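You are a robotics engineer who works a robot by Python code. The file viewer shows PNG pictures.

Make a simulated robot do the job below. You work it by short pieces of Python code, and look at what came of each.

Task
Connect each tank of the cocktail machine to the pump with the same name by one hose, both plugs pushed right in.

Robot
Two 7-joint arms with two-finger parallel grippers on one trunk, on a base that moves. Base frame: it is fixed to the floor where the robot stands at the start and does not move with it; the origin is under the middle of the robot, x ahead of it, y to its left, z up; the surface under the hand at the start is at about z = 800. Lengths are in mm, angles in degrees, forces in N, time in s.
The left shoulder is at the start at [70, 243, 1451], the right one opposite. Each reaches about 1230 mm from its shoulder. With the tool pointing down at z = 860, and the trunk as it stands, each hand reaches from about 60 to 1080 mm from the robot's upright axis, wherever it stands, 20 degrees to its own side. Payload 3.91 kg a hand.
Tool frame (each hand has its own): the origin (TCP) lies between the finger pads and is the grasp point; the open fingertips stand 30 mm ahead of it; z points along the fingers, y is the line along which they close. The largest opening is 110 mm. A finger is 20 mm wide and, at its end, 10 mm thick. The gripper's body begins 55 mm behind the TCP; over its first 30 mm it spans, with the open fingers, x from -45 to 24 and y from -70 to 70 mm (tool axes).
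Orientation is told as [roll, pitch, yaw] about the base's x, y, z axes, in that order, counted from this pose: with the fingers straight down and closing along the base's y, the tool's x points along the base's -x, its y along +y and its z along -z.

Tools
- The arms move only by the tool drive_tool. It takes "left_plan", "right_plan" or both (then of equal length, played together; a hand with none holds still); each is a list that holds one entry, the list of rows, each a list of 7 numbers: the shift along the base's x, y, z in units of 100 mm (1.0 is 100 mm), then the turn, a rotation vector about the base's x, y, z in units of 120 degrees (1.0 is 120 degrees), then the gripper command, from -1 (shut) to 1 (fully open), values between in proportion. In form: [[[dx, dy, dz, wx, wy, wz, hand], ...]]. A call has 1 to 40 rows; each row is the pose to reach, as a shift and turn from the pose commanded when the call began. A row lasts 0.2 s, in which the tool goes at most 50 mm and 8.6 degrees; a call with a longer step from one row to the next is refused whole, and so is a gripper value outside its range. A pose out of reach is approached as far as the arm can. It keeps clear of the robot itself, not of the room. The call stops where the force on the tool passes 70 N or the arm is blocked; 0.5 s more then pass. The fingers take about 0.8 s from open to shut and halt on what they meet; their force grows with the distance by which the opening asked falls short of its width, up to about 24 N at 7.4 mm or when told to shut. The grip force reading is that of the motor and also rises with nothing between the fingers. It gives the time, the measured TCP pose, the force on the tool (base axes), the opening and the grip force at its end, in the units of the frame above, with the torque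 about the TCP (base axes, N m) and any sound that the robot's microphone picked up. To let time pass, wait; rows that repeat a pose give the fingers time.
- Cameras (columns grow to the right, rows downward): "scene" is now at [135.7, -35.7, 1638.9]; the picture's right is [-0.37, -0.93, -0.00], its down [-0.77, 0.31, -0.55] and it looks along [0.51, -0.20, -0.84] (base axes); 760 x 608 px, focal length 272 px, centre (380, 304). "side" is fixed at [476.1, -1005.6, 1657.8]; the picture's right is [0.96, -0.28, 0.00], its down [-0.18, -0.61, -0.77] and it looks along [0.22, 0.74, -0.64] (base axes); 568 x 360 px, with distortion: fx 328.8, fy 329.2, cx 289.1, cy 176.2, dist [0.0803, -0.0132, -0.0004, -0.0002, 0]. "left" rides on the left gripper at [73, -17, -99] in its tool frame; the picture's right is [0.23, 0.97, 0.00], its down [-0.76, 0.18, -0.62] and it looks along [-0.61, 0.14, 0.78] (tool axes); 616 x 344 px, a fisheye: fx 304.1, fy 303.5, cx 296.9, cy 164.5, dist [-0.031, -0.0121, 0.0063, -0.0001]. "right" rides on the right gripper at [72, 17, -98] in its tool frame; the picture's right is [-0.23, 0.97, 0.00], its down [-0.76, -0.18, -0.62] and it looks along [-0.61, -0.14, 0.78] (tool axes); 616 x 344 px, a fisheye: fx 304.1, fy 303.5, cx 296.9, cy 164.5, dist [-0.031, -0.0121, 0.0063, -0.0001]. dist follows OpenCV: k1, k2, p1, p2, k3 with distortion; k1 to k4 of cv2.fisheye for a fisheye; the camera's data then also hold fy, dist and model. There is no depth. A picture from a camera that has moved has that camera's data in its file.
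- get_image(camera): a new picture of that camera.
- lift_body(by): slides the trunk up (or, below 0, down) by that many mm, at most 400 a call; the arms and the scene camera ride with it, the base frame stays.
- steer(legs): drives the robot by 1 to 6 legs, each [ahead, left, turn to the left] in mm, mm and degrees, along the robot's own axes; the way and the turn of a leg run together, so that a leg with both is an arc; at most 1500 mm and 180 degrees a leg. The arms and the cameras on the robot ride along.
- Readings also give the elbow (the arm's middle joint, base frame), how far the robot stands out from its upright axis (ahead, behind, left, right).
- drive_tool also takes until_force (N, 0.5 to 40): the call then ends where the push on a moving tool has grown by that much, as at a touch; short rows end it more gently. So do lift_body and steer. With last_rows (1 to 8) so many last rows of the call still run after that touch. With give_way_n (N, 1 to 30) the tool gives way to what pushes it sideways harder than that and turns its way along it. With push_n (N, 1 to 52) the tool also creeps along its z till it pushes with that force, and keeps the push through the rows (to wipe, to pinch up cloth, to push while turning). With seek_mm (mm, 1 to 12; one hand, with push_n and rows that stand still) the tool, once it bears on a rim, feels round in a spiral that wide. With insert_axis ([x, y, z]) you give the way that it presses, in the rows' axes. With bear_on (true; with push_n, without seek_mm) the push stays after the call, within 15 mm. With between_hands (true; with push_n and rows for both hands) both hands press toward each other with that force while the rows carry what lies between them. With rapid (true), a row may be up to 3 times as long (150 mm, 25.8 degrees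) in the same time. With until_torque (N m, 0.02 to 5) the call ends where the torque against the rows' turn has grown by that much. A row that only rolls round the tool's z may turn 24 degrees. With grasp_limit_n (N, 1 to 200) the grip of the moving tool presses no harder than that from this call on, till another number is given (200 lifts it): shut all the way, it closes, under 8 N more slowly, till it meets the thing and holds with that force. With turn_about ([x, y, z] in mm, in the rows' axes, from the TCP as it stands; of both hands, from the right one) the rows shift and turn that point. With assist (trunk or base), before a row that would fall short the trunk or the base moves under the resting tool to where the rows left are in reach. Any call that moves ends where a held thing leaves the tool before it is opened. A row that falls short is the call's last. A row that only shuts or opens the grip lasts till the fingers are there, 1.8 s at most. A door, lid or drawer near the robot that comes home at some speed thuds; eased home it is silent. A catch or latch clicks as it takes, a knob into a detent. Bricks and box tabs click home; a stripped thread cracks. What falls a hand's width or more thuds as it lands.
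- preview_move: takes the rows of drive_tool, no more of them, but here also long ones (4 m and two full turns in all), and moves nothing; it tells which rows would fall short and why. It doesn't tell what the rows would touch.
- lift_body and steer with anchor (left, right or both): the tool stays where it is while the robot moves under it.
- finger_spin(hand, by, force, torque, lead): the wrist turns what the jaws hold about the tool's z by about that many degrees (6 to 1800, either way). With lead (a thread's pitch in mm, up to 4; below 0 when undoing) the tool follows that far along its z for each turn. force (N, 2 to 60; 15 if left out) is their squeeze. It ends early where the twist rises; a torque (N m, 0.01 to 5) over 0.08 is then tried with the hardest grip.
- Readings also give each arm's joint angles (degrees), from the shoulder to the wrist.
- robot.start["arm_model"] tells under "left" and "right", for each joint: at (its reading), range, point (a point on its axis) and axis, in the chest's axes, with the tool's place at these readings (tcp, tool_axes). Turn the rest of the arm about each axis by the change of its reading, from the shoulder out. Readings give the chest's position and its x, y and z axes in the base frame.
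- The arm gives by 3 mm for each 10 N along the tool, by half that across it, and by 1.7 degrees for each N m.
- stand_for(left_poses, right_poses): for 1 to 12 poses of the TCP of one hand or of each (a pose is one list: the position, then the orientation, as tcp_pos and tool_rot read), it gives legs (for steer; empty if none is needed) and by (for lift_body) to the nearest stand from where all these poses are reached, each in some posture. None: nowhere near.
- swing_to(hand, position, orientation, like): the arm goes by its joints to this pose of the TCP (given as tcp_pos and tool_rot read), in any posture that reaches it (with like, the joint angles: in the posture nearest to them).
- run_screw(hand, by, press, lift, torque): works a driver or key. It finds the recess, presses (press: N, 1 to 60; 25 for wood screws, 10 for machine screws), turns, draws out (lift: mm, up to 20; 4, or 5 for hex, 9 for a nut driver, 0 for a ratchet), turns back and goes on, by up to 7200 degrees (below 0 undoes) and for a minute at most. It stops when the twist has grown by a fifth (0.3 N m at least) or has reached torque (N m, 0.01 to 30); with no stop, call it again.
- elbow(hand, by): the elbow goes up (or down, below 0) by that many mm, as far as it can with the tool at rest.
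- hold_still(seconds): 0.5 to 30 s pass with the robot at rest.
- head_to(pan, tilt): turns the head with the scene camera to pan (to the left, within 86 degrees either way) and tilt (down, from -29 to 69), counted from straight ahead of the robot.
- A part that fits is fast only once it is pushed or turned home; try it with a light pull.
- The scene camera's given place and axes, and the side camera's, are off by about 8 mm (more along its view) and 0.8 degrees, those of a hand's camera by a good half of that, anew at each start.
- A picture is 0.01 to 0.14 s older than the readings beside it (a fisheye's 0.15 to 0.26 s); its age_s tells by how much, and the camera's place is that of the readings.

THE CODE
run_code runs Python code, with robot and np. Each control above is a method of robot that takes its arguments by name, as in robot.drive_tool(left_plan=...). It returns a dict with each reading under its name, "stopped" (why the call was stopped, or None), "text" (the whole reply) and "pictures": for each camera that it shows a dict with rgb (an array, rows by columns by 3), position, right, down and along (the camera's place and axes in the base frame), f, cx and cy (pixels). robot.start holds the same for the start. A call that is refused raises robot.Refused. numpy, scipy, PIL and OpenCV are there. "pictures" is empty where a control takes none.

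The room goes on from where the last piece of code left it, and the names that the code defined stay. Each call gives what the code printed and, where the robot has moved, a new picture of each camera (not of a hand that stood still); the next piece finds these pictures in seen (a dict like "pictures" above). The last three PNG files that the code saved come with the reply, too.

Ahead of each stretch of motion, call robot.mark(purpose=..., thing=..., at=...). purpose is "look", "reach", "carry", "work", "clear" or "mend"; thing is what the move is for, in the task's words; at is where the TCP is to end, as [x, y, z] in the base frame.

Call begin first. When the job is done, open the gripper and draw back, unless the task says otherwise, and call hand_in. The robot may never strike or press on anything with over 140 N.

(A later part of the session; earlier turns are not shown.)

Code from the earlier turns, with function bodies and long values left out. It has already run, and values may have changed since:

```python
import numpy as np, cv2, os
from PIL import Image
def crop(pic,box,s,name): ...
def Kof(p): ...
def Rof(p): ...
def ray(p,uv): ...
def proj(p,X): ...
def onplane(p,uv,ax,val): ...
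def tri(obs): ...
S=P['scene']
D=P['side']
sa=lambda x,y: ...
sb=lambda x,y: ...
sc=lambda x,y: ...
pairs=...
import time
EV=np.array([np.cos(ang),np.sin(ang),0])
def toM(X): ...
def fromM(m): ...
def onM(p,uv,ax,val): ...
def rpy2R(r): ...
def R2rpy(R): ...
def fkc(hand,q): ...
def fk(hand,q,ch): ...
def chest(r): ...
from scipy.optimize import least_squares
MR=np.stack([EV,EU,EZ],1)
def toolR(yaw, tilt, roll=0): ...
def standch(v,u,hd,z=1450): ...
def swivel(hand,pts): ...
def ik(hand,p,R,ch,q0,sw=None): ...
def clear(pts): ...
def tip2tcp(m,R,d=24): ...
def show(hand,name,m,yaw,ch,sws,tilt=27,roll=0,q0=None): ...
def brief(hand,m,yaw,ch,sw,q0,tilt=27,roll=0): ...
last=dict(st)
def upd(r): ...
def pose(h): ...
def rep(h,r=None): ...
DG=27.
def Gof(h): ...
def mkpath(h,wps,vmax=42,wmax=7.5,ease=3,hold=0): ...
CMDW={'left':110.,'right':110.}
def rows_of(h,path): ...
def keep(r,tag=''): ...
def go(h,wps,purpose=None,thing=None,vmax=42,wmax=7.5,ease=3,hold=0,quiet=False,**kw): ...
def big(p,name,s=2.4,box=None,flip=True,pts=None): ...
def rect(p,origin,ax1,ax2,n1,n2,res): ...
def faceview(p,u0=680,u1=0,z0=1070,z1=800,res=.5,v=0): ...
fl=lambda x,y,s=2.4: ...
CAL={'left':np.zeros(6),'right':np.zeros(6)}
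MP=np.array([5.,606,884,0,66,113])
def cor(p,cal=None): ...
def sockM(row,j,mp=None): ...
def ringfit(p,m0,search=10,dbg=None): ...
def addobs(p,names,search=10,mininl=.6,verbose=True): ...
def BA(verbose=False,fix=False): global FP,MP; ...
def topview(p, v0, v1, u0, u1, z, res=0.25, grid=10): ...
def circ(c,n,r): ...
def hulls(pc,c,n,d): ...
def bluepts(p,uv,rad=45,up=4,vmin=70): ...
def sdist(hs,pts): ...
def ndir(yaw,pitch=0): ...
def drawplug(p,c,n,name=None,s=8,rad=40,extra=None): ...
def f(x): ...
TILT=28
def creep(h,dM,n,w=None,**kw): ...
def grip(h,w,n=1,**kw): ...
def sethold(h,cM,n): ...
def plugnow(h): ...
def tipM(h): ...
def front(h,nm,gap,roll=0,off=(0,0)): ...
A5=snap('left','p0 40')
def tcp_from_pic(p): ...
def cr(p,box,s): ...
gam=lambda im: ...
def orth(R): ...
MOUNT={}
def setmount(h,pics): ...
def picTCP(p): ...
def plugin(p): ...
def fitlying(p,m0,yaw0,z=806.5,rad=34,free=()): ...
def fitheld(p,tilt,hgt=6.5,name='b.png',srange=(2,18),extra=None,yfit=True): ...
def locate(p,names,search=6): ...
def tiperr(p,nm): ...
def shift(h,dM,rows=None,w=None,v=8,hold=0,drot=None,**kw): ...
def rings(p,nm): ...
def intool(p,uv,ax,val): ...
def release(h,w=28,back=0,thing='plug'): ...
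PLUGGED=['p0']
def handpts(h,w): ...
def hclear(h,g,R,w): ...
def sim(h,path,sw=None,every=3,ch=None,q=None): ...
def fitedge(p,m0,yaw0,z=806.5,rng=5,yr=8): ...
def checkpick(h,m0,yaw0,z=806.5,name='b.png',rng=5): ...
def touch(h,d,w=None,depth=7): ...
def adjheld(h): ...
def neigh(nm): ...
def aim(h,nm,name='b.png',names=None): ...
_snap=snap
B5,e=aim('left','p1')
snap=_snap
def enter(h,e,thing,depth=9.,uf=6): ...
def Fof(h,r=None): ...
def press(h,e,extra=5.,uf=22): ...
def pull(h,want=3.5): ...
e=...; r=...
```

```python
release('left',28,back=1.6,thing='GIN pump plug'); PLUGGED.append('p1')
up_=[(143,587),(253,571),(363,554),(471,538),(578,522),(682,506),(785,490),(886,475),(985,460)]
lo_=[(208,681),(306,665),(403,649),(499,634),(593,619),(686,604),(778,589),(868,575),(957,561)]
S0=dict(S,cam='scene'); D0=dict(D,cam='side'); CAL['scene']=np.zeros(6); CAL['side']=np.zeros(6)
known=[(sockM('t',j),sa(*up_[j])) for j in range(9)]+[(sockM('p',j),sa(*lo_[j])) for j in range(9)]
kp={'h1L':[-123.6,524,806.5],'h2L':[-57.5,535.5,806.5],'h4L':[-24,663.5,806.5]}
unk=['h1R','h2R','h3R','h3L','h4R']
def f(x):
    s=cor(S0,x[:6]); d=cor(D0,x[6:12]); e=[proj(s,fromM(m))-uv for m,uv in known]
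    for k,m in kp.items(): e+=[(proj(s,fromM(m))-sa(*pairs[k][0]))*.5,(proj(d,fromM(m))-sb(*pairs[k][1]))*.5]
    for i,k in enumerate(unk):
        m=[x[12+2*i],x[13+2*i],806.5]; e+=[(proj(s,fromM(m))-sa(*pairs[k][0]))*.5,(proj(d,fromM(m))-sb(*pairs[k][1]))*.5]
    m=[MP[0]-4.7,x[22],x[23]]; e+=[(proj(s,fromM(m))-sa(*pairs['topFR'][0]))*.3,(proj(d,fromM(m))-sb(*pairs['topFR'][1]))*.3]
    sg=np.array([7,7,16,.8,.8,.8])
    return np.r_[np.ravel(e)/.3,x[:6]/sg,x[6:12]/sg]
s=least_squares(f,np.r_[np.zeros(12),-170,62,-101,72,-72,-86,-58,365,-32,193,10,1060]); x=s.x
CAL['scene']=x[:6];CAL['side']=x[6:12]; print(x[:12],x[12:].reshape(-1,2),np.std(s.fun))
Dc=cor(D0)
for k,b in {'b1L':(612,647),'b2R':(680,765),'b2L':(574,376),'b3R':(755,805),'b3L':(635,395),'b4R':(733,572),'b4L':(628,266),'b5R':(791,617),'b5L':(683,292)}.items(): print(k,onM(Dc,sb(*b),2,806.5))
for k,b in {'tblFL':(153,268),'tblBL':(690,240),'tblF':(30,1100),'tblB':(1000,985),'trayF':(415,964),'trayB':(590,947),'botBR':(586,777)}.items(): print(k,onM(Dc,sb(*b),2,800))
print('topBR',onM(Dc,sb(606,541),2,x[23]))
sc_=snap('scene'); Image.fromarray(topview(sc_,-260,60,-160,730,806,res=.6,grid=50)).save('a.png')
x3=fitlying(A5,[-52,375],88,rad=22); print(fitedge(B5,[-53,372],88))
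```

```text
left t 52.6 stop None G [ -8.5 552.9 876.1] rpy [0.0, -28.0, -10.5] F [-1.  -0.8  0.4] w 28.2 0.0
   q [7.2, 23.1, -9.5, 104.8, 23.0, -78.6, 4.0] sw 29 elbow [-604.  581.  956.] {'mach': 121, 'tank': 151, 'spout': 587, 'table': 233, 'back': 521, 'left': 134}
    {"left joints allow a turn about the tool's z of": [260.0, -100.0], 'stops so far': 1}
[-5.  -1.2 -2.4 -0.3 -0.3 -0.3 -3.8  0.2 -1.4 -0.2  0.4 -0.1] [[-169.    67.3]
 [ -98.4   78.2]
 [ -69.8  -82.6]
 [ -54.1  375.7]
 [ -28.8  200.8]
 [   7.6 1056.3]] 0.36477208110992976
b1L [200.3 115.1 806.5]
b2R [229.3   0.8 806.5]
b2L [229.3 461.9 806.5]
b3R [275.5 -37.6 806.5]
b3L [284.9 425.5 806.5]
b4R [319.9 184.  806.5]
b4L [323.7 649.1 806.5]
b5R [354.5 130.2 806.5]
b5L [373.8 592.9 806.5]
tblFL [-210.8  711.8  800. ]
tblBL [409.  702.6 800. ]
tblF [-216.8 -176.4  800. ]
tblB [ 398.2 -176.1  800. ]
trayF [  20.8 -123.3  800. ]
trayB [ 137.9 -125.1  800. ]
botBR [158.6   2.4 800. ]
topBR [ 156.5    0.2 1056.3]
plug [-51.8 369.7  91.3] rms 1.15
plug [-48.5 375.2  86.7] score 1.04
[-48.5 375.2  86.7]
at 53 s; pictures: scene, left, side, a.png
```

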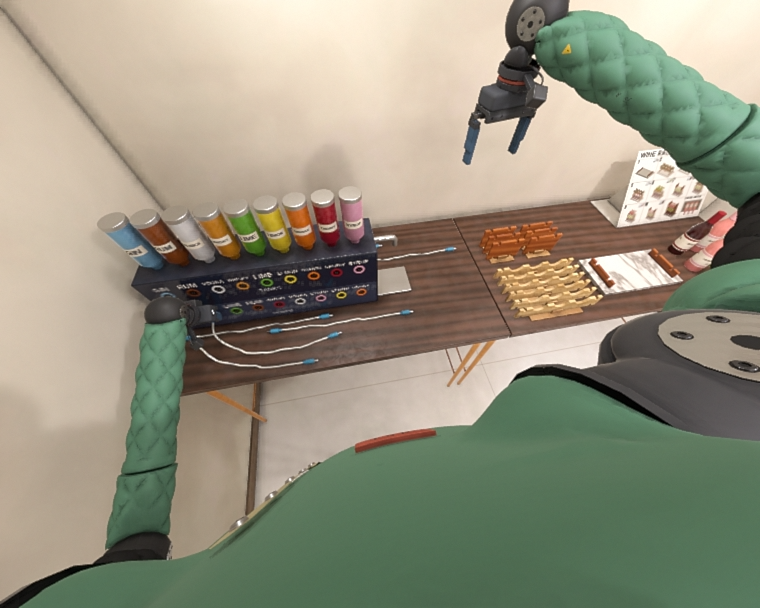

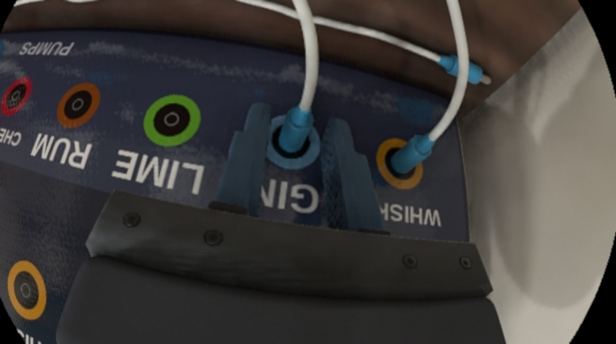

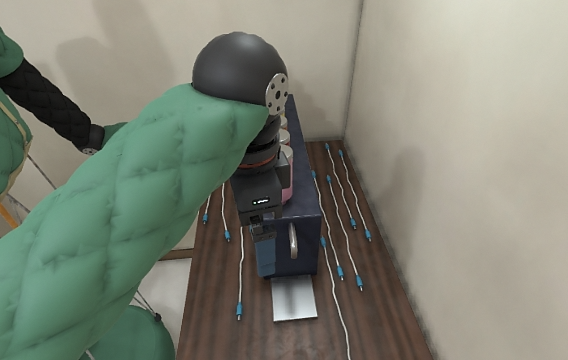

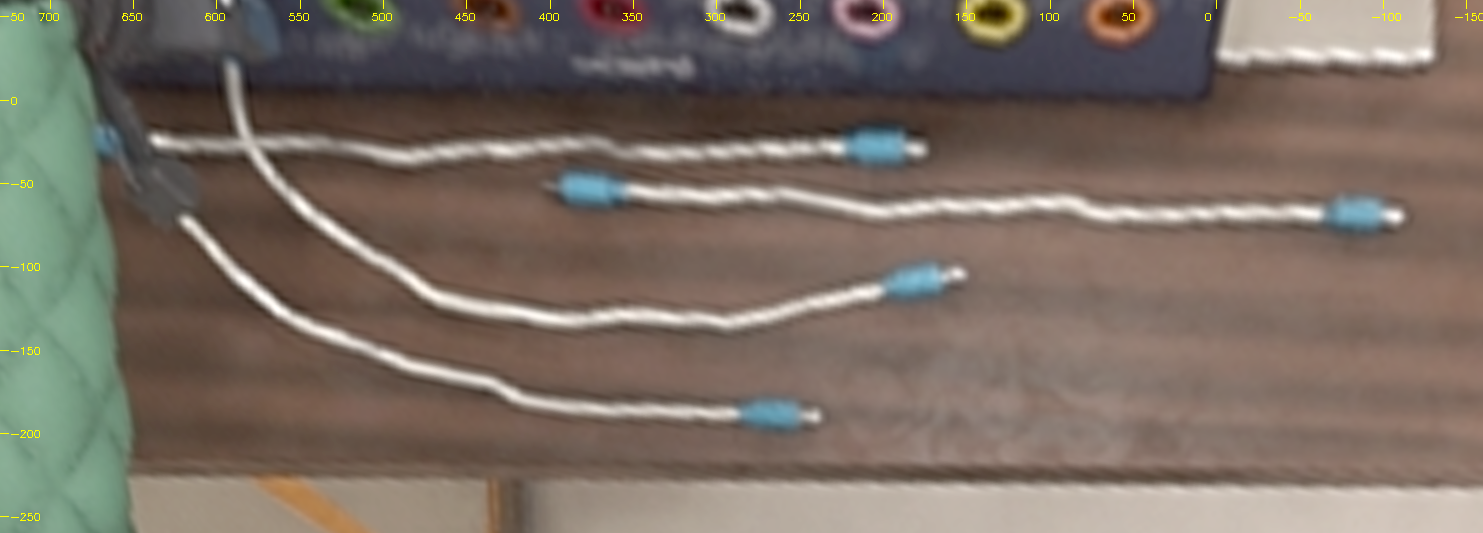

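```python
g0=Gof('left'); Rg=toolR(-80,TILT); n=ndir(-80)@MR
tg=np.array([-108,182,810.5])-n*1.6
w=[(g0+[-22,0,36],None,None),([-90,400,930],toolR(-25,TILT),32),(tg-n*24+[0,0,52],Rg,32)]
path=mkpath('left',w,vmax=40); qq=sim('left',path,every=3)
# the way on from there to the GIN tank
sv=dict(last); last['left_joint angles']=qq.tolist(); last['left_tcp_pos']=(path[-1][0]-path[-1][1][:,2]*DG).tolist(); last['left_tool_rot']=R2rpy(path[-1][1]).tolist()
p2_=mkpath('left',[([-130,300,930],toolR(-45,TILT),None),([-100,540,1000],toolR(-8,TILT),None),([-30,622,995],toolR(0,TILT),None)]); print(); sim('left',p2_,every=3); last.update(sv)
```

```text
0 [-12, 553, 883] [7, 23, -9, 106, 23, -80, 4] e0 sw 29 [-606, 582, 958] arm m114 t144 sp581 tb232 b514 L133 hand m10 t38 pl5
3 [-65, 496, 925] [4, 25, -11, 116, 26, -85, 2] e0 sw 30 [-640, 591, 959] arm m174 t196 sp564 tb274 b566 L124 hand m59 pl58
6 [-93, 380, 929] [4, 25, -20, 121, 31, -86, -7] e0 sw 30 [-634, 587, 957] arm m191 t212 sp499 tb279 b582 L128 hand 
9 [-107, 290, 911] [8, 25, -29, 118, 38, -85, -22] e0 sw 31 [-605, 583, 958] arm m174 t200 sp439 tb262 b570 L132 hand 
12 [-112, 222, 875] [12, 23, -37, 112, 45, -85, -39] e0 sw 33 [-565, 574, 961] arm m140 t170 sp378 tb229 b540 L141 hand 
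14 [-112, 207, 862] [14, 23, -39, 110, 47, -85, -44] e0 sw 33 [-553, 571, 962] arm m130 t160 sp362 tb219 b530 L144 hand z55

0 [-114, 209, 865] [13, 23, -39, 110, 46, -85, -43] e0 sw 33 [-557, 571, 961] arm m134 t164 sp365 tb221 b534 L144 hand z57
3 [-127, 251, 902] [8, 24, -32, 119, 39, -86, -27] e0 sw 30 [-604, 574, 954] arm m181 t208 sp417 tb256 b578 L141 hand 
6 [-129, 334, 945] [3, 25, -22, 125, 33, -88, -11] e0 sw 29 [-643, 581, 954] arm m222 t240 sp487 tb297 b610 L134 hand 
9 [-117, 452, 986] [2, 27, -11, 126, 32, -91, -1] e0 sw 31 [-656, 603, 964] arm m241 t243 sp572 tb329 b613 L112 hand 
12 [-83, 571, 1000] [4, 29, -3, 120, 32, -92, 3] e0 sw 32 [-639, 625, 976] arm m224 t215 sp645 tb330 b585 L90 hand 
15 [-30, 622, 995] [10, 28, -2, 112, 31, -90, 3] e0 sw 31 [-595, 631, 984] arm m179 t162 sp666 tb310 b532 L84 hand m29 t57 L35
at 53 s; pictures: none, as the robot has not moved
```

```python
r=go('left',w,'reach','GIN hose, free plug',vmax=40)
r=upd(robot.elbow(hand='left',by=-38)); rep('left',r)
C1=snap('left','pre G'); x=fitedge(C1,[-108,182],-80,rng=8); drawplug(C1,fromM([x[0],x[1],806.5]),ndir(x[2]),'b.png',s=7,rad=60);
```

```text
left t 56.0 stop None G [-111.1  207.5  862.5] rpy [-0.1, -27.9, -90.0] F [-0.1  0.2 -0.4] w 32.6 0.2
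   q [14.2, 23.4, -39.7, 109.7, 47.2, -84.0, -44.0] sw 34 elbow [-548.  576.  965.] {'mach': 139, 'tank': 169, 'spout': 368, 'table': 225, 'back': 539, 'left': 140}
    {"left joints allow a turn about the tool's z of": [150.0, -140.0], 'stops so far': 1}
left t 57.2 stop None G [-111.3  208.3  862. ] rpy [-0.1, -27.9, -89.9] F [-0.5  1.   0.1] w 32.6 0.0
   q [7.8, 14.4, -28.9, 109.7, 40.3, -92.2, -52.4] sw 20 elbow [-585.  493.  932.] {'mach': 137, 'tank': 167, 'spout': 369, 'table': 217, 'back': 537, 'left': 223}
    {'stops so far': 1}
plug [-108.1  179.9  -78.3] score 2.15
at 57 s; pictures: scene, left, side, b.png
```

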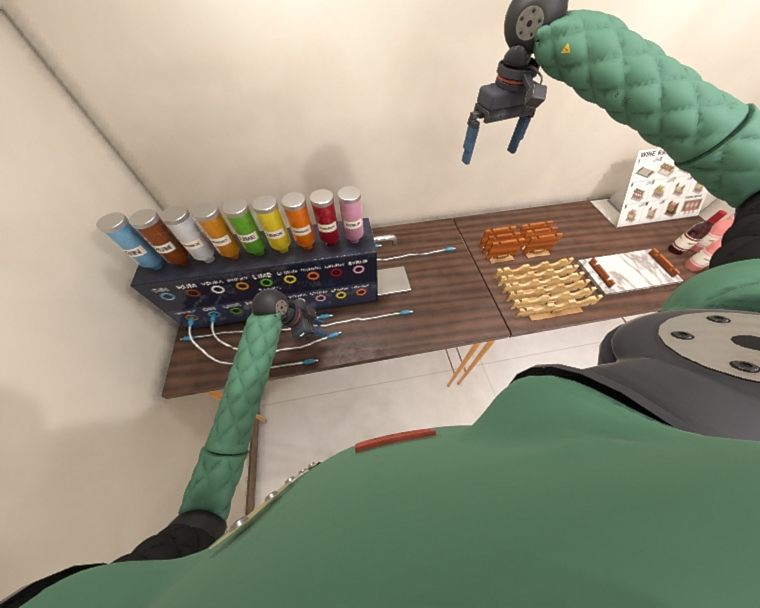

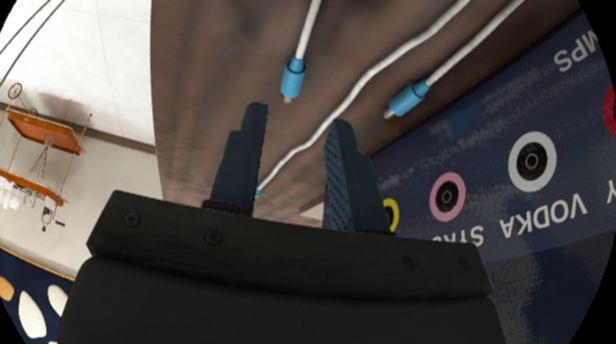

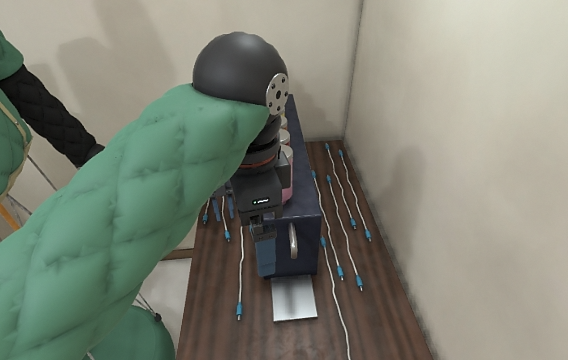

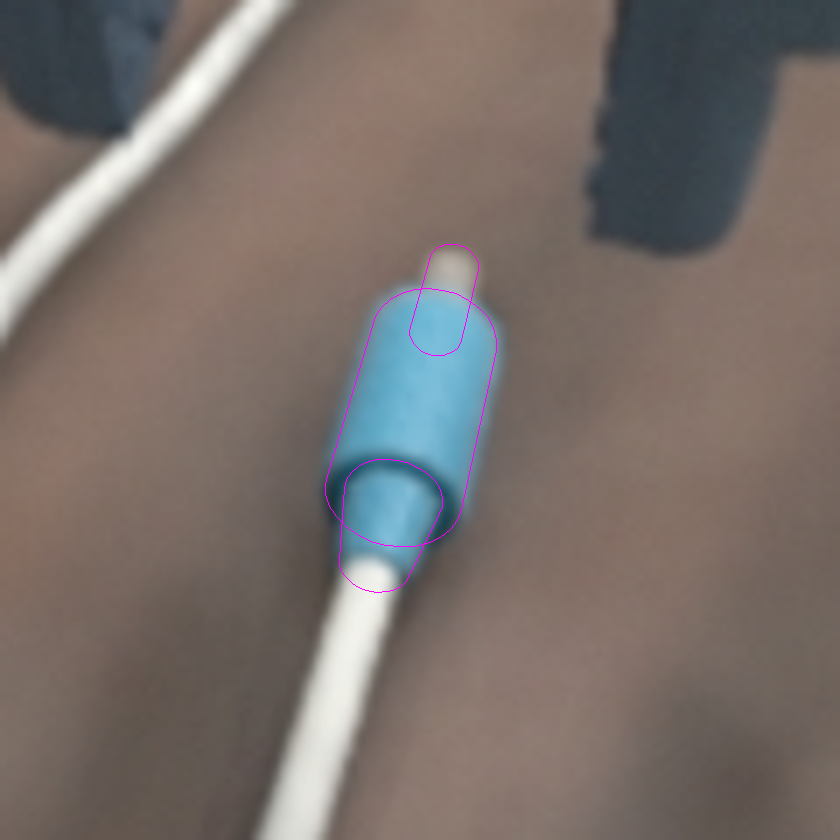

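```python
def snap(cam,tag=''):
    p=_snap(cam,tag)
    if cam in MOUNT: last[cam+'_tcp_pos']=p['tcp'][0].tolist(); last[cam+'_tool_rot']=R2rpy(p['tcp'][1]).round(2).tolist()
    return p
last['left_tcp_pos']=C1['tcp'][0].tolist(); last['left_tool_rot']=R2rpy(C1['tcp'][1]).tolist()
def descend(h,x,w=30,tilt=None,roll=0,z=811.5,dyaw=0):
    tilt=TILT if tilt is None else tilt
    n=ndir(x[2])@MR; tg=np.array([x[0],x[1],z])-n*1.6; Rg=toolR(x[2]+dyaw,tilt,roll)
    return go(h,[(tg-n*5+[0,0,16],Rg,w),(tg,Rg,w)],vmax=20,quiet=True)
def take(h,x,tilt=None,w=None):
    p,x,d=checkpick(h,x[:2],x[2],name=None); n=ndir(x[2])@MR; al=d@n
    d=d-n*al+n*np.clip(al*.5,-2,2)
    touch(h,d,w); grip(h,0,1); q=snap(h,'held'); R=q['tcp'][1]; tl=np.degrees(np.arccos(-R[2,2])) if tilt is None else tilt
    fitheld(q,tl); adjheld(h); return q
descend('left',x); C2=take('left',x)
```

```text
plug [-108.7  177.7  -78.2] score 1.76
needed shift [ 0.9 -0.   0. ] along 0.2 yaw diff 0.2 G [-110.   179.3  812.2]
left t 60.5 stop stopped in row 6 (left hand): the force on the tool changed by as much as was asked; the commanded pose now lies on the row's line, as far along as the tool got G [-109.5  179.5  807.4] rpy [0.0, -28.3, -88.5] F [0.6 0.6 1.1] w 30.5 0.1
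   q [6.2, 12.4, -30.8, 104.4, 37.2, -86.0, -53.5] sw 18 elbow [-596.  468.  924.] {'mach': 140, 'tank': 170, 'spout': 348, 'table': 177, 'back': 540, 'left': 245}
left t 61.3 stop None G [-109.4  180.8  806.5] rpy [0.0, -28.3, -88.5] F [0.1 0.4 1.5] w 12.5 24.0
   q [6.1, 12.4, -30.8, 104.5, 37.1, -86.0, -53.5] sw 18 elbow [-597.  468.  926.] {'mach': 141, 'tank': 171, 'spout': 348, 'table': 177, 'back': 541, 'left': 245}
    {'left_mean force': [0.67, -0.03, 1.47], 'right_mean force': [-0.03, 0.21, -0.11], "left joints allow a turn about the tool's z of": [220.0, -80.0], 'stops so far': 1}
held s 9.75 dy 0.75 score 6.83 [-1.7  0.8 28.9]
at 61 s; pictures: scene, left, side, b.png
```

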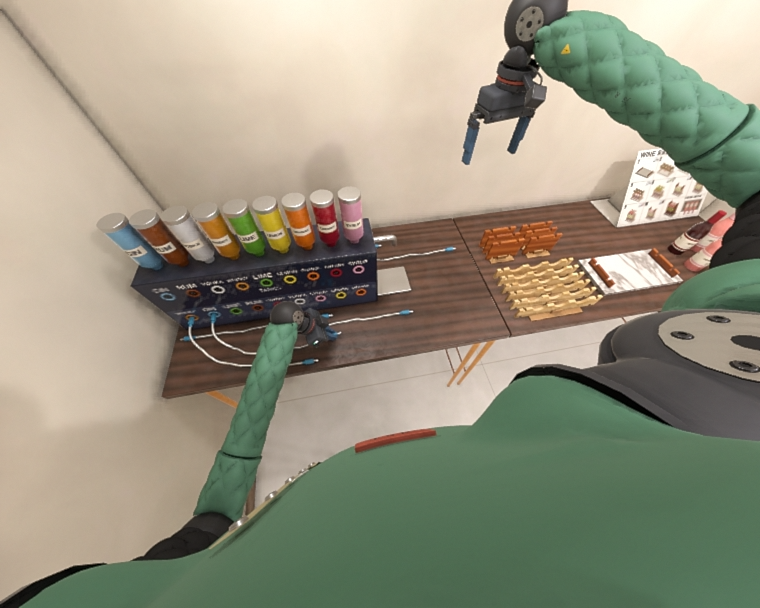

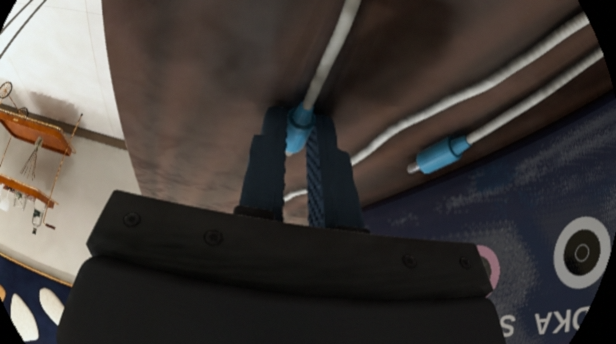

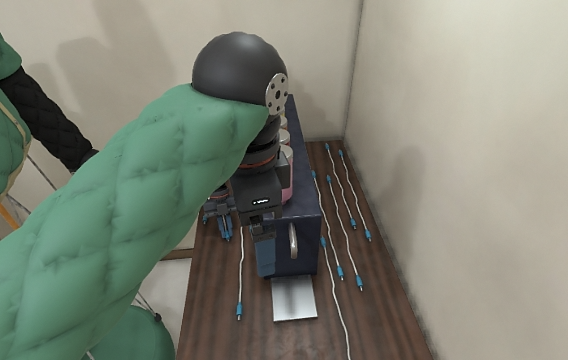

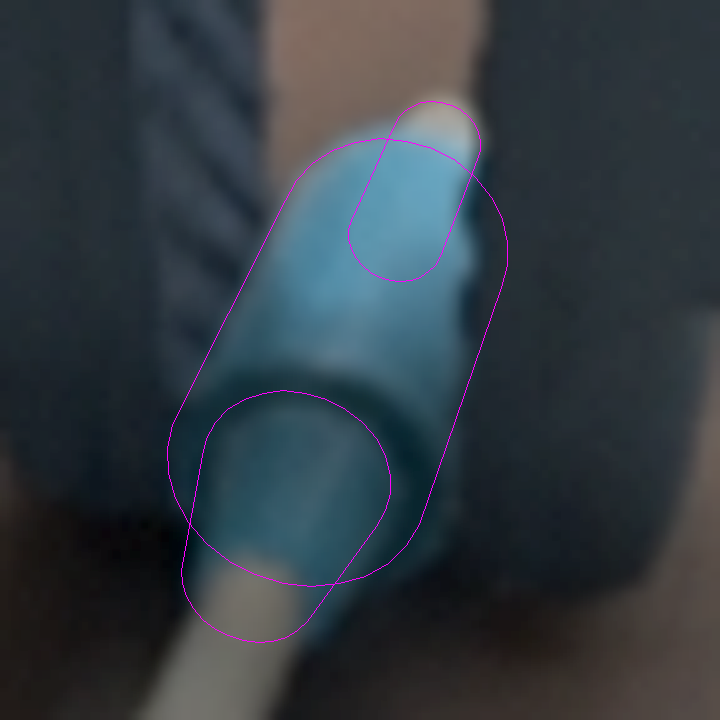

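```python
g,R=front('left','t0',10); g0=Gof('left')
w=[(g0+[0,6,45],None,None),([-95,320,1010],toolR(-45,TILT+4),None),([-75,530,1040],toolR(-10,TILT+3),None),(g+[-18,-6,3],R,None),(g,R,None)]
path=mkpath('left',w,vmax=36); qq=sim('left',path,every=2)
```

```text
0 [-110, 181, 814] [6, 12, -31, 105, 37, -87, -53] e0 sw 18 [-593, 470, 923] arm m131 t161 sp340 tb176 b531 L245 hand z6
2 [-110, 191, 869] [8, 13, -29, 110, 39, -92, -50] e0 sw 19 [-582, 477, 927] arm m131 t161 sp349 tb215 b531 L238 hand 
4 [-106, 225, 931] [7, 13, -25, 117, 39, -96, -42] e0 sw 18 [-584, 482, 927] arm m154 t174 sp391 tb254 b544 L233 hand 
6 [-100, 274, 983] [7, 13, -18, 122, 36, -98, -33] e0 sw 16 [-591, 480, 926] arm m194 t193 sp447 tb285 b563 L235 hand 
8 [-93, 336, 1015] [6, 12, -12, 125, 33, -99, -24] e0 sw 15 [-597, 481, 925] arm m224 t209 sp501 tb304 b579 L234 hand 
10 [-88, 408, 1029] [5, 13, -5, 126, 30, -100, -18] e0 sw 15 [-601, 488, 927] arm m240 t218 sp551 tb315 b588 L227 hand 
12 [-82, 480, 1038] [6, 14, 0, 125, 27, -100, -13] e0 sw 15 [-598, 499, 930] arm m247 t220 sp598 tb319 b590 L202 hand 
14 [-71, 551, 1036] [7, 15, 5, 122, 25, -100, -10] e0 sw 15 [-591, 514, 935] arm m240 t210 sp640 tb316 b580 L150 hand 
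16 [-51, 610, 1002] [9, 16, 7, 115, 23, -97, -9] e0 sw 16 [-581, 527, 941] arm m200 t183 sp665 tb297 b553 L103 hand m49 L45
18 [-27, 622, 995] [11, 16, 7, 111, 22, -96, -10] e0 sw 15 [-562, 531, 946] arm m178 t160 sp667 tb286 b530 L91 hand m26 t54 L33
at 61 s; pictures: none, as the robot has not moved
```

```python
r=go('left',w,'carry','GIN hose to the GIN tank',vmax=36,hold=1)
C3,e=aim('left','t0'); big(C3,'a.png')
```

```text
left t 65.6 stop None G [-25.9 622.5 997.1] rpy [0.6, -28.0, -11.0] F [-0.8 -0.8 -0.5] w 12.5 23.8
   q [10.5, 16.4, 6.6, 111.9, 22.5, -95.2, -9.4] sw 16 elbow [-564.  537.  949.] {'mach': 191, 'tank': 170, 'spout': 673, 'table': 294, 'back': 540, 'left': 90}
    {"left joints allow a turn about the tool's z of": [210.0, -80.0], 'stops so far': 1}
  p0 [ 0.  -0.5  1.3] inl 0.68 [11.1 17.3]
  t1 [ 0.  -0.7  1.6] inl 1.00 [11.2 17.4]
  t2 [-0.  -1.   1.6] inl 1.00 [11.2 17.4]
  t3 [ 0.  -1.2  1.5] inl 1.00 [11.2 17.5]
shift [ 0.48  0.54 -1.8 ] res [-0.0, -0.0, -0.0, -0.1, 0.1, 0.0, 0.0, 0.0]
tip - socket [-8.5  -0.23  1.08] yaw 0.1 pitch -0.1
at 66 s; pictures: scene, left, side, b.png, a.png
```

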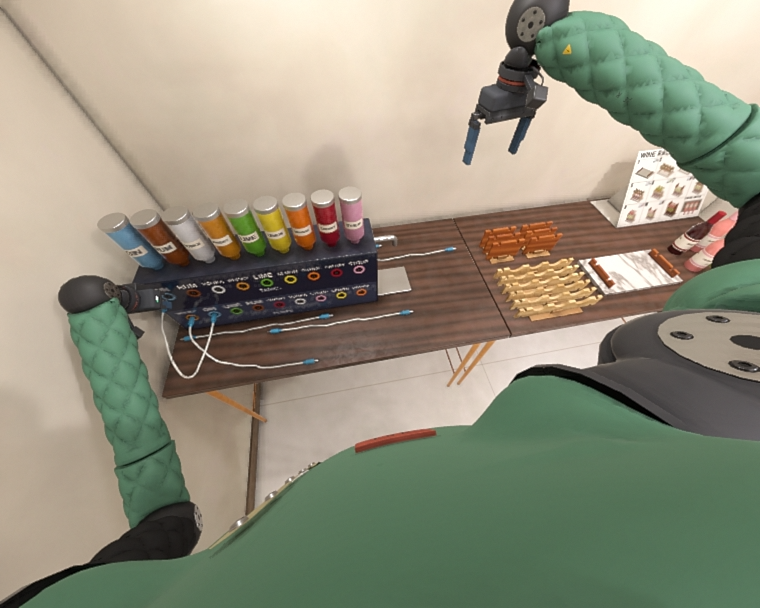

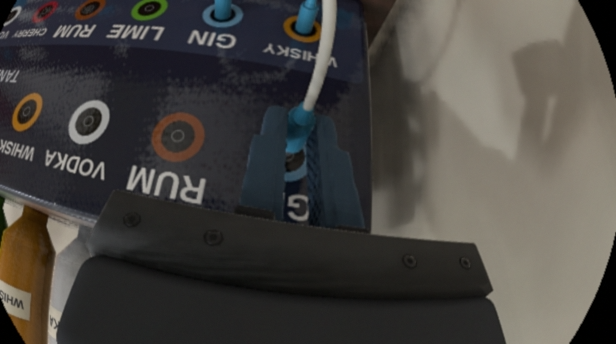

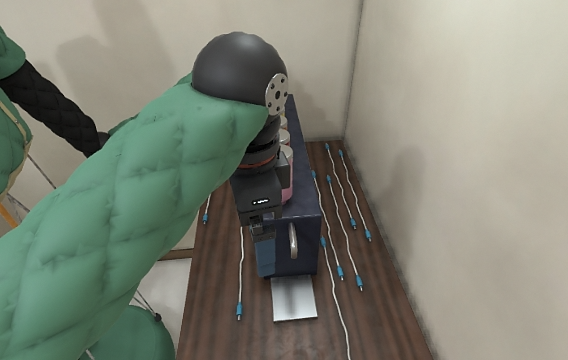

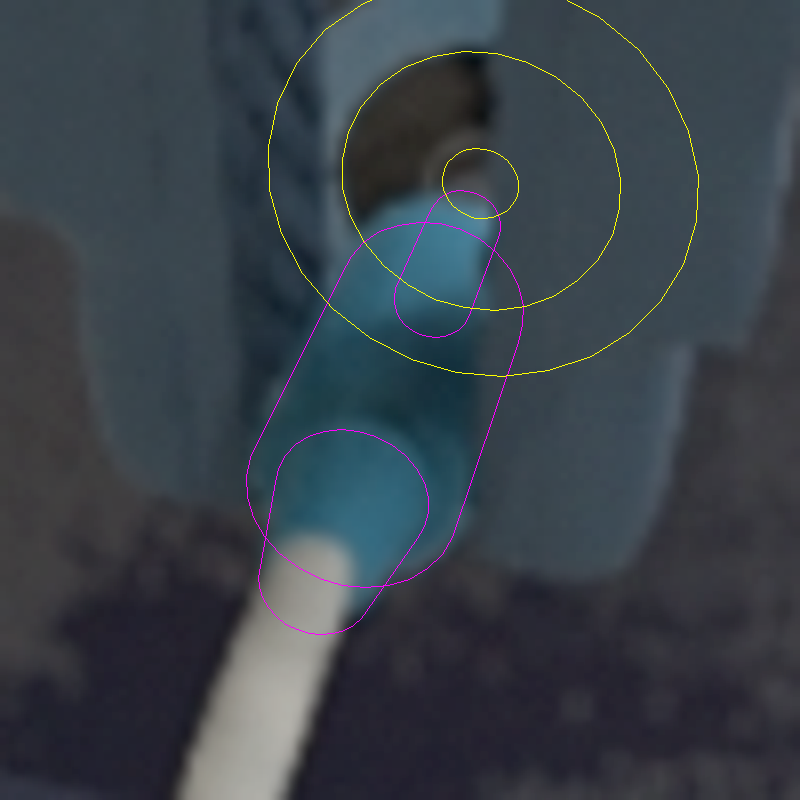

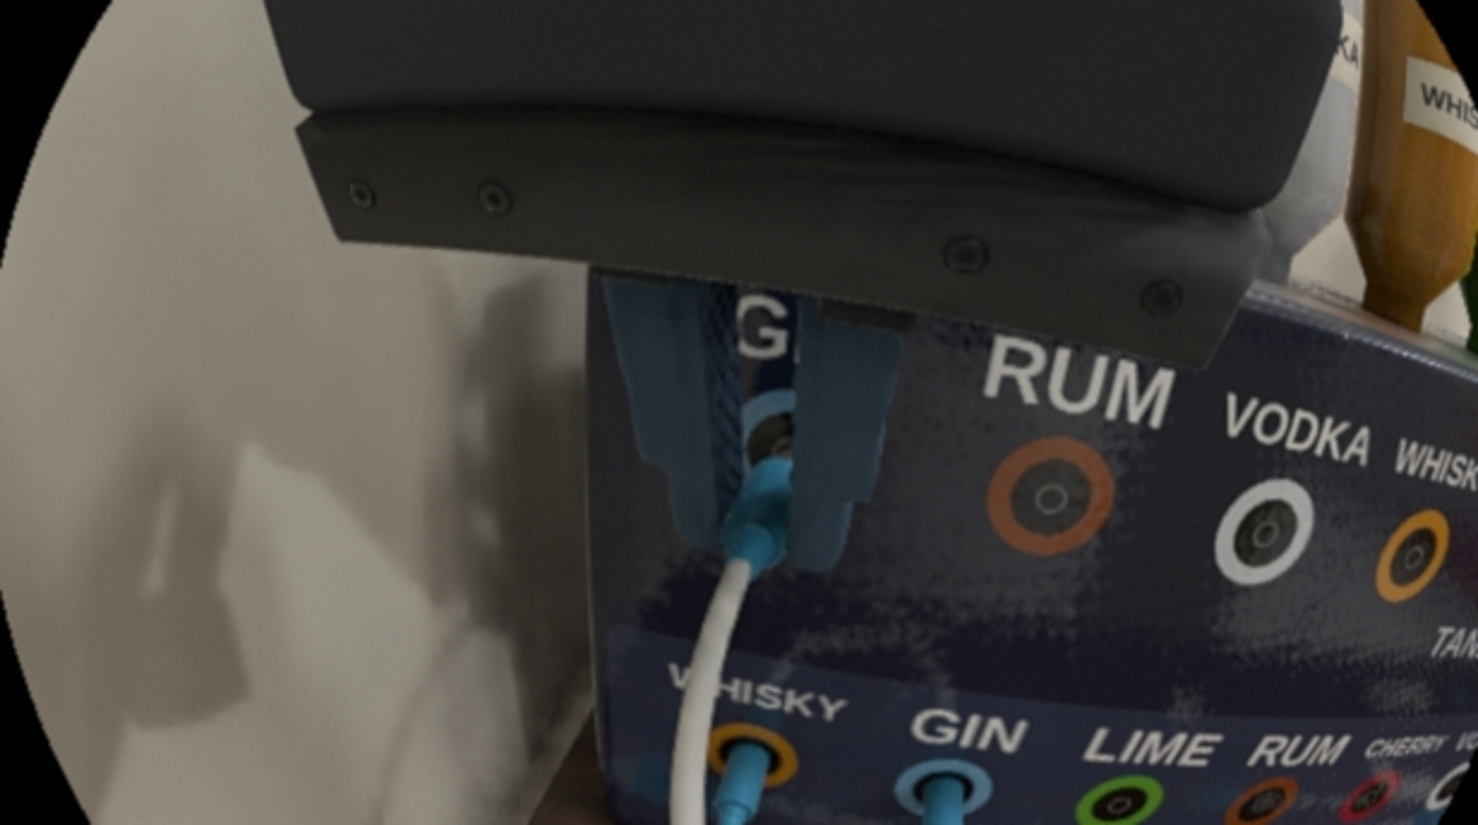

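```python
def seat(h,nm,e,thing,names=None):
    enter(h,e,thing,depth=8.)
    p,e=aim(h,nm,names=names)
    if e[0]<3.5: print('NOT IN'); return False
    r=press(h,e)
    if 'snap' not in str(r.get('heard')): print('NO SNAP'); aim(h,nm,names=names); return False
    r=pull(h); p,e=aim(h,nm,names=names); return True
seat('left','t0',e,'push the plug into the GIN tank')
```

```text
left t 68.0 stop None G [ -9.9 624.  994.7] rpy [0.7, -28.0, -10.8] F [-4.   3.7  0.9] w 12.8 24.3
   q [11.9, 16.2, 5.7, 110.0, 21.8, -94.6, -9.1] sw 16 elbow [-550.  534.  947.] {'mach': 177, 'tank': 155, 'spout': 668, 'table': 287, 'back': 525, 'left': 90}
    {"left joints allow a turn about the tool's z of": [210.0, -80.0], 'stops so far': 1}
  p0 [ 0.   1.6 -0.1] inl 0.63 [11.4 17.7]
  t1 [0.  1.2 0.1] inl 1.00 [11.1 17.3]
  t2 [0.  1.2 0. ] inl 1.00 [11.2 17.4]
  t3 [ 0.   1.4 -0.1] inl 0.98 [11.2 17.4]
shift [ 0.16 -1.37 -0.11] res [-0.3, -0.0, 0.3, -0.1, 0.0, 0.0, -0.3, 0.1]
tip - socket [ 6.02 -0.   -0.79] yaw 0.4 pitch -0.3
left t 70.2 stop None G [ -4.2 623.2 995.8] rpy [0.4, -27.2, -10.8] F [-22.2   0.7   0. ] w 12.8 23.8
   q [13.1, 16.2, 5.2, 108.5, 21.7, -95.1, -9.1] sw 16 elbow [-541.  538.  951.] {'mach': 172, 'tank': 144, 'spout': 666, 'table': 285, 'back': 514, 'left': 88}
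    {"left joints allow a turn about the tool's z of": [200.0, -90.0], 'heard': 'snap', 'stops so far': 1}
left t 71.3 stop None G [ -4.7 622.3 994.5] rpy [0.5, -28.3, -10.8] F [ 6.3  1.2 -2.2] w 12.8 24.3
   q [12.3, 16.2, 5.7, 109.5, 22.0, -94.1, -9.2] sw 16 elbow [-545.  538.  952.] {'mach': 174, 'tank': 149, 'spout': 667, 'table': 285, 'back': 519, 'left': 88}
    {'left_mean force': [4.38, 0.63, -1.61], 'right_mean force': [0.41, 0.05, -0.11], "left joints allow a turn about the tool's z of": [200.0, -80.0], 'stops so far': 1}
  t1 [0.  0.6 0.8] inl 1.00 [11.1 17.4]
  t2 [0.  0.5 0.9] inl 1.00 [11.2 17.4]
shift [-0.01 -0.57 -0.83] res [-0.1, 0.0, 0.1, -0.0]
tip - socket [13.14  0.31 -0.74] yaw 0.3 pitch 0.1
at 71 s; pictures: scene, left, side, b.png
```

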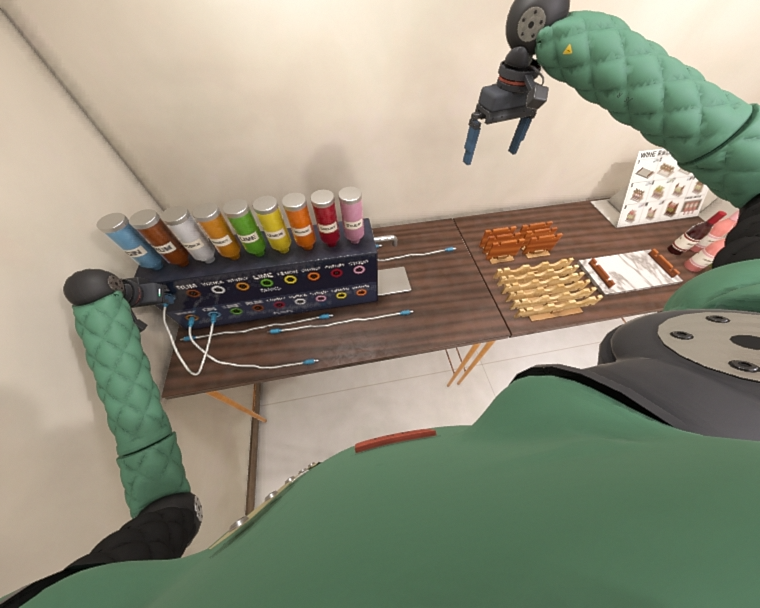

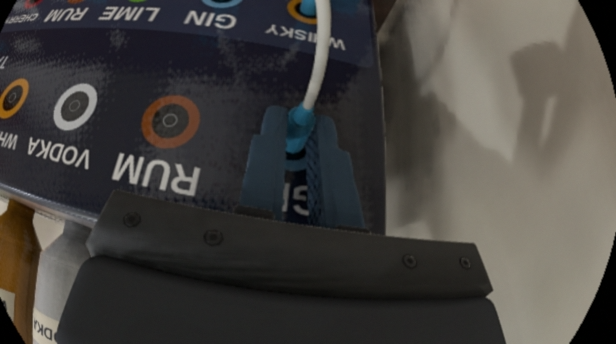

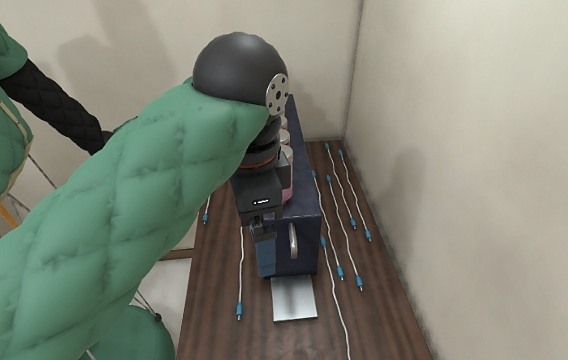

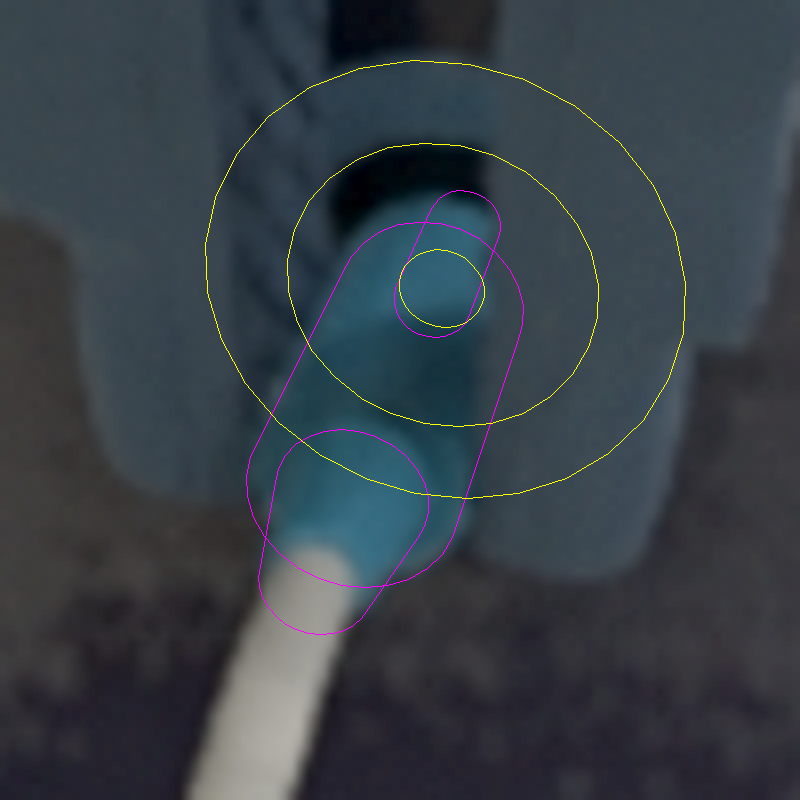

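```python
release('left',28,back=1.5,thing='GIN tank plug'); PLUGGED.append('t0')
g0=Gof('left'); Rg=toolR(82,TILT); n=ndir(87)@MR
tg=np.array([-60,375,811.5])-n*3
w=[(g0+[-24,0,38],None,None),([-72,470,1020],toolR(35,TILT+2),32),([-68,365,930],toolR(76,TILT),32),(tg-n*24+[0,0,52],Rg,32)]
path=mkpath('left',w,vmax=40); qq=sim('left',path,every=2)
```

```text
left t 72.3 stop None G [ -5.5 622.4 995.2] rpy [0.5, -28.2, -10.8] F [-0.1  0.2 -0.6] w 27.5 0.1
   q [12.4, 16.2, 5.6, 109.4, 22.0, -94.2, -9.1] sw 16 elbow [-545.  538.  952.] {'mach': 173, 'tank': 149, 'spout': 667, 'table': 285, 'back': 519, 'left': 89}
    {"left joints allow a turn about the tool's z of": [200.0, -90.0], 'stops so far': 1}
0 [-9, 622, 1002] [13, 16, 6, 110, 22, -96, -9] e0 sw 16 [-546, 540, 951] arm m170 t142 sp662 tb283 b512 L93 hand m8 t36 pl6 L34
2 [-45, 605, 1032] [11, 16, 6, 117, 20, -100, -5] e0 sw 15 [-561, 529, 944] arm m216 t178 sp658 tb303 b548 L117 hand m42 pl34 L53
4 [-64, 539, 1028] [8, 9, 1, 123, 5, -102, 9] e0 sw 9 [-571, 461, 924] arm m224 t195 sp580 tb299 b565 L209 hand m54
6 [-72, 480, 1022] [7, 2, -4, 124, -11, -103, 22] e0 sw 3 [-571, 395, 916] arm m218 t193 sp505 tb292 b563 L293 hand m57
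8 [-72, 436, 1008] [6, -3, -9, 122, -24, -105, 34] e0 sw -3 [-563, 338, 916] arm m196 t175 sp440 tb280 b545 L355 hand m54
10 [-71, 400, 980] [6, -9, -11, 117, -34, -106, 46] e0 sw -9 [-559, 287, 922] arm m160 t151 sp379 tb265 b521 L355 hand m35
12 [-68, 365, 931] [5, -14, -11, 110, -42, -106, 61] e0 sw -15 [-559, 239, 930] arm m109 t123 sp317 tb240 b493 L355 hand m22 t50
14 [-62, 349, 871] [4, -15, -10, 103, -43, -101, 70] e0 sw -17 [-565, 224, 933] arm m77 t107 sp285 tb207 b477 L355 hand m13 t41
15 [-61, 348, 864] [4, -16, -10, 102, -43, -101, 70] e0 sw -18 [-566, 223, 933] arm m76 t106 sp282 tb202 b476 L355 hand m12 t40 z56
at 72 s; pictures: scene, left, side
```

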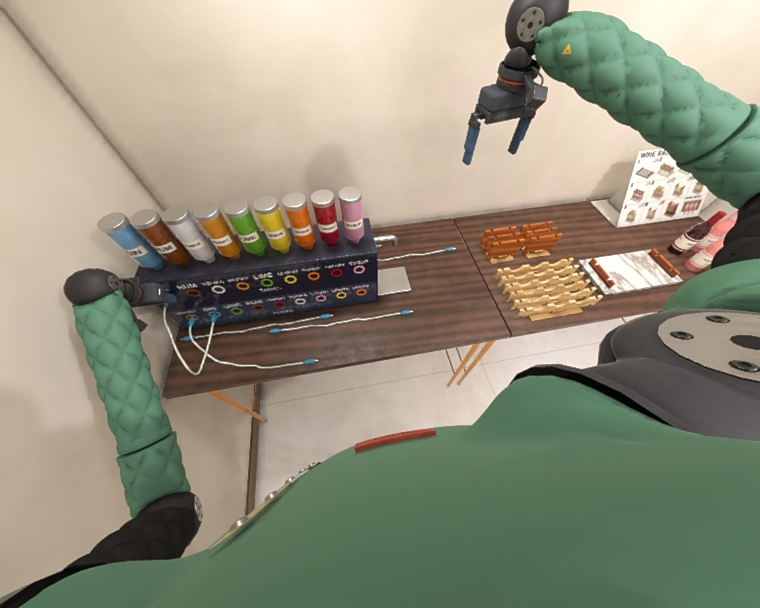

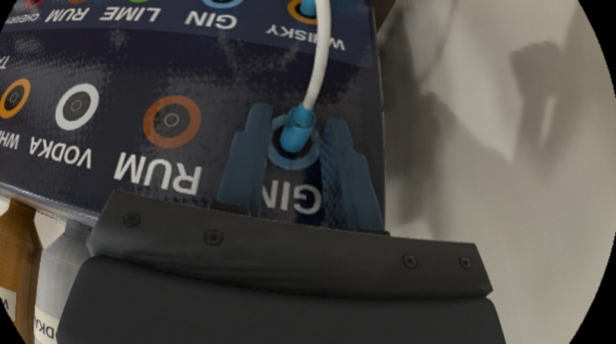

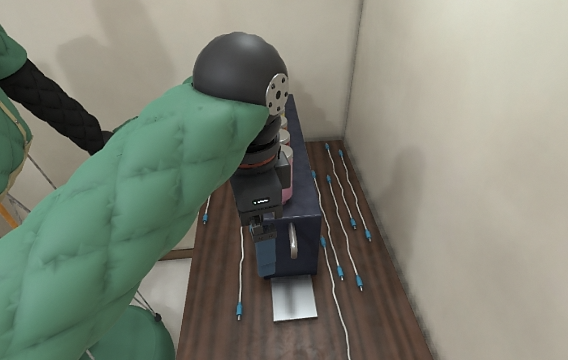

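```python
print(robot.preview_move(left_plan=[rows_of('left',path)])['text'])
r=go('left',w,'reach','third hose, left plug',vmax=40,hold=1)
D1=snap('left','pre h3L'); x=fitedge(D1,[-52,375],87,rng=6); drawplug(D1,fromM([x[0],x[1],806.5]),ndir(x[2]),'b.png',s=7,rad=60)
locate(D1,['p1','p2','p3','p4','t3','t4'])
```

```text
every row is in reach
left t 76.2 stop None G [-60.5 348.5 863.1] rpy [-0.2, -28.1, 72.2] F [ 0.4 -0.9  0.9] w 31.8 0.0
   q [5.8, -7.4, -16.4, 102.5, -35.0, -105.8, 77.9] sw -6 elbow [-561.  295.  923.] {'mach': 86, 'tank': 116, 'spout': 290, 'table': 203, 'back': 486, 'left': 358}
    {"left joints allow a turn about the tool's z of": [330.0, 0.0], 'stops so far': 1}
plug [-53.1 381.1  87.7] score 1.99
  p3 [0.  0.2 1.6] inl 0.78 [10.6 16.9]
  p4 [ 0.  -0.2  2.1] inl 1.00 [10.8 17. ]
shift [-0.3  -0.53 -1.57] res [-0.3, 0.1, 0.2, -0.1]
at 76 s; pictures: scene, left, side, b.png
```

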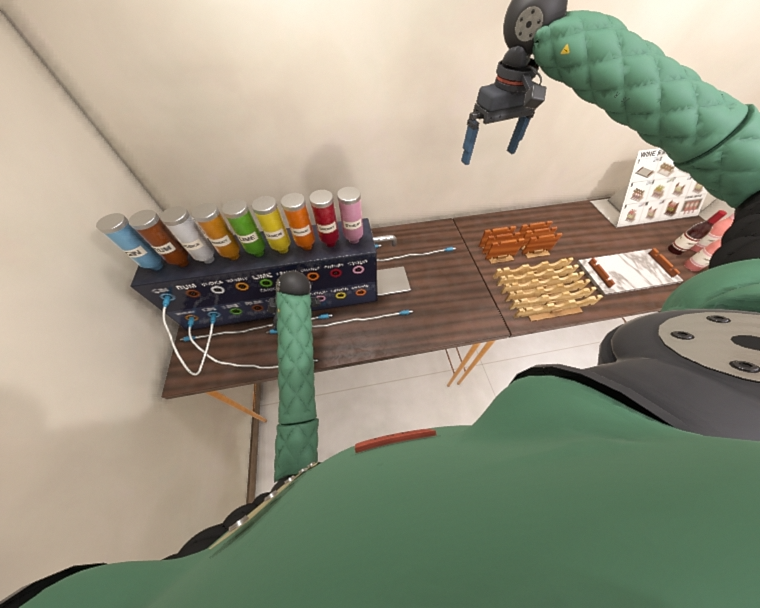

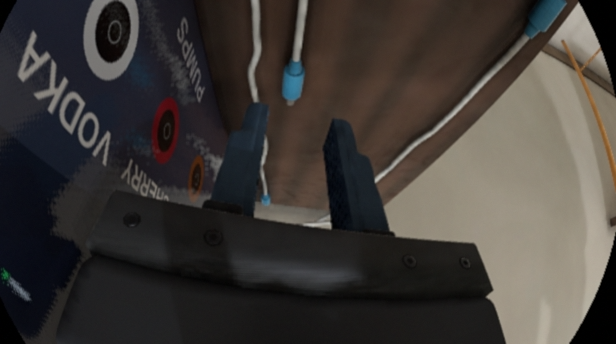

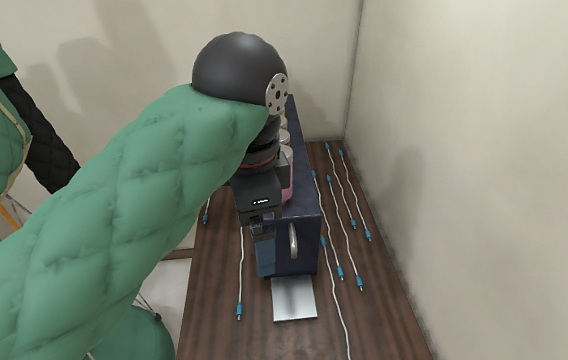

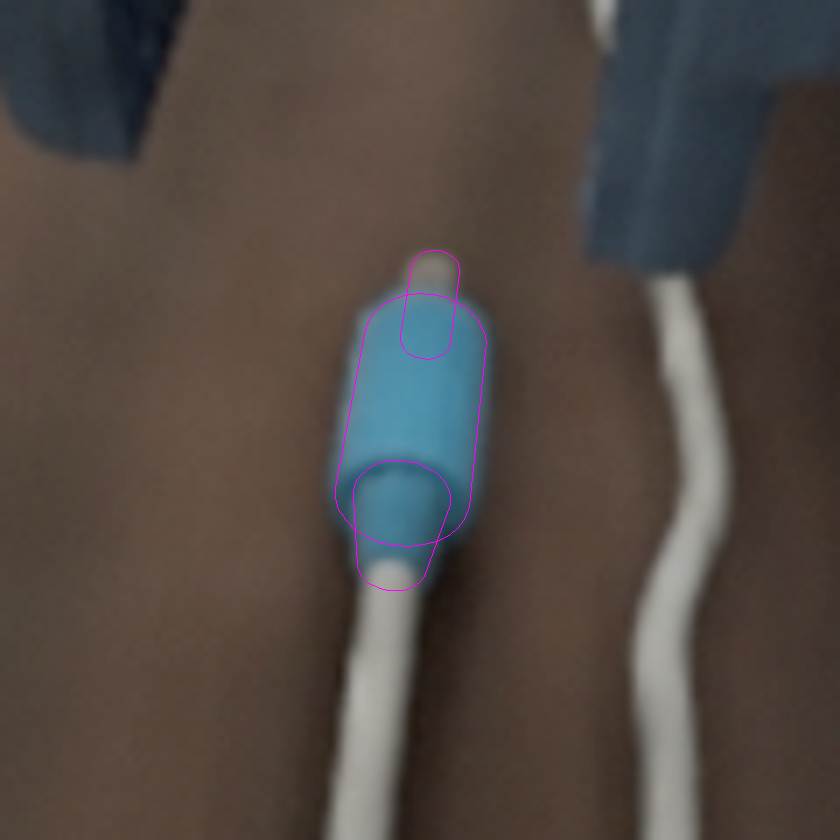

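```python
BACK=3.0
def descend(h,x,w=30,tilt=None,roll=0,z=811.5,dyaw=0,dv=0):
    tilt=TILT if tilt is None else tilt
    n=ndir(x[2])@MR; tg=np.array([x[0]+dv,x[1],z])-n*BACK; Rg=toolR(x[2]+dyaw,tilt,roll)
    return go(h,[(tg-n*5+[0,0,16],Rg,w),(tg,Rg,w)],vmax=20,quiet=True)
def take(h,x,tilt=None,w=None,lateral=True,hgt=6.5):
    p,x,d=checkpick(h,x[:2],x[2],name='a.png'); n=ndir(x[2])@MR; al=d@n-(BACK-1.6)
    d=(d-n*(d@n))*(1 if lateral else 0)+n*np.clip(al*.6,-2.5,2.5)
    touch(h,d,w); grip(h,0,1); q=snap(h,'held'); R=q['tcp'][1]; tl=np.degrees(np.arccos(-R[2,2])) if tilt is None else tilt
    fitheld(q,tl,hgt); adjheld(h); return q
x[1]-=1.5
descend('left',x,w=31,dyaw=-4.5,dv=-4.5); D2=take('left',x,lateral=False)
```

```text
plug [-54.6 380.9  87.7] score 1.56
needed shift [4.4 3.6 0. ] along 3.8 yaw diff 4.8 G [-59.1 375.7 811.2]
left t 79.7 stop stopped in row 7 (left hand): the force on the tool changed by as much as was asked; the commanded pose now lies on the row's line, as far along as the tool got G [-57.1 377.4 805.9] rpy [0.1, -27.8, 73.1] F [-0.9 -0.7  1.1] w 31.3 0.2
   q [5.3, -6.0, -13.9, 97.4, -32.7, -100.3, 80.2] sw -6 elbow [-570.  310.  921.] {'mach': 79, 'tank': 109, 'spout': 313, 'table': 167, 'back': 479, 'left': 358}
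left t 80.2 stop None G [-57.4 377.9 807.1] rpy [0.2, -27.9, 73.0] F [ 0.6 -0.8  0.8] w 12.6 24.1
   q [5.3, -6.0, -13.9, 97.4, -32.8, -100.3, 80.2] sw -6 elbow [-565.  312.  920.] {'mach': 79, 'tank': 109, 'spout': 313, 'table': 167, 'back': 479, 'left': 358}
    {'left_mean force': [0.22, -0.36, 0.98], 'right_mean force': [0.06, -0.3, 0.19], "left joints allow a turn about the tool's z of": [330.0, 0.0], 'stops so far': 1}
held s 10.5 dy 0.75 score 6.84 [-2.3  0.8 29.1]
at 80 s; pictures: scene, left, side, a.png, b.png
```

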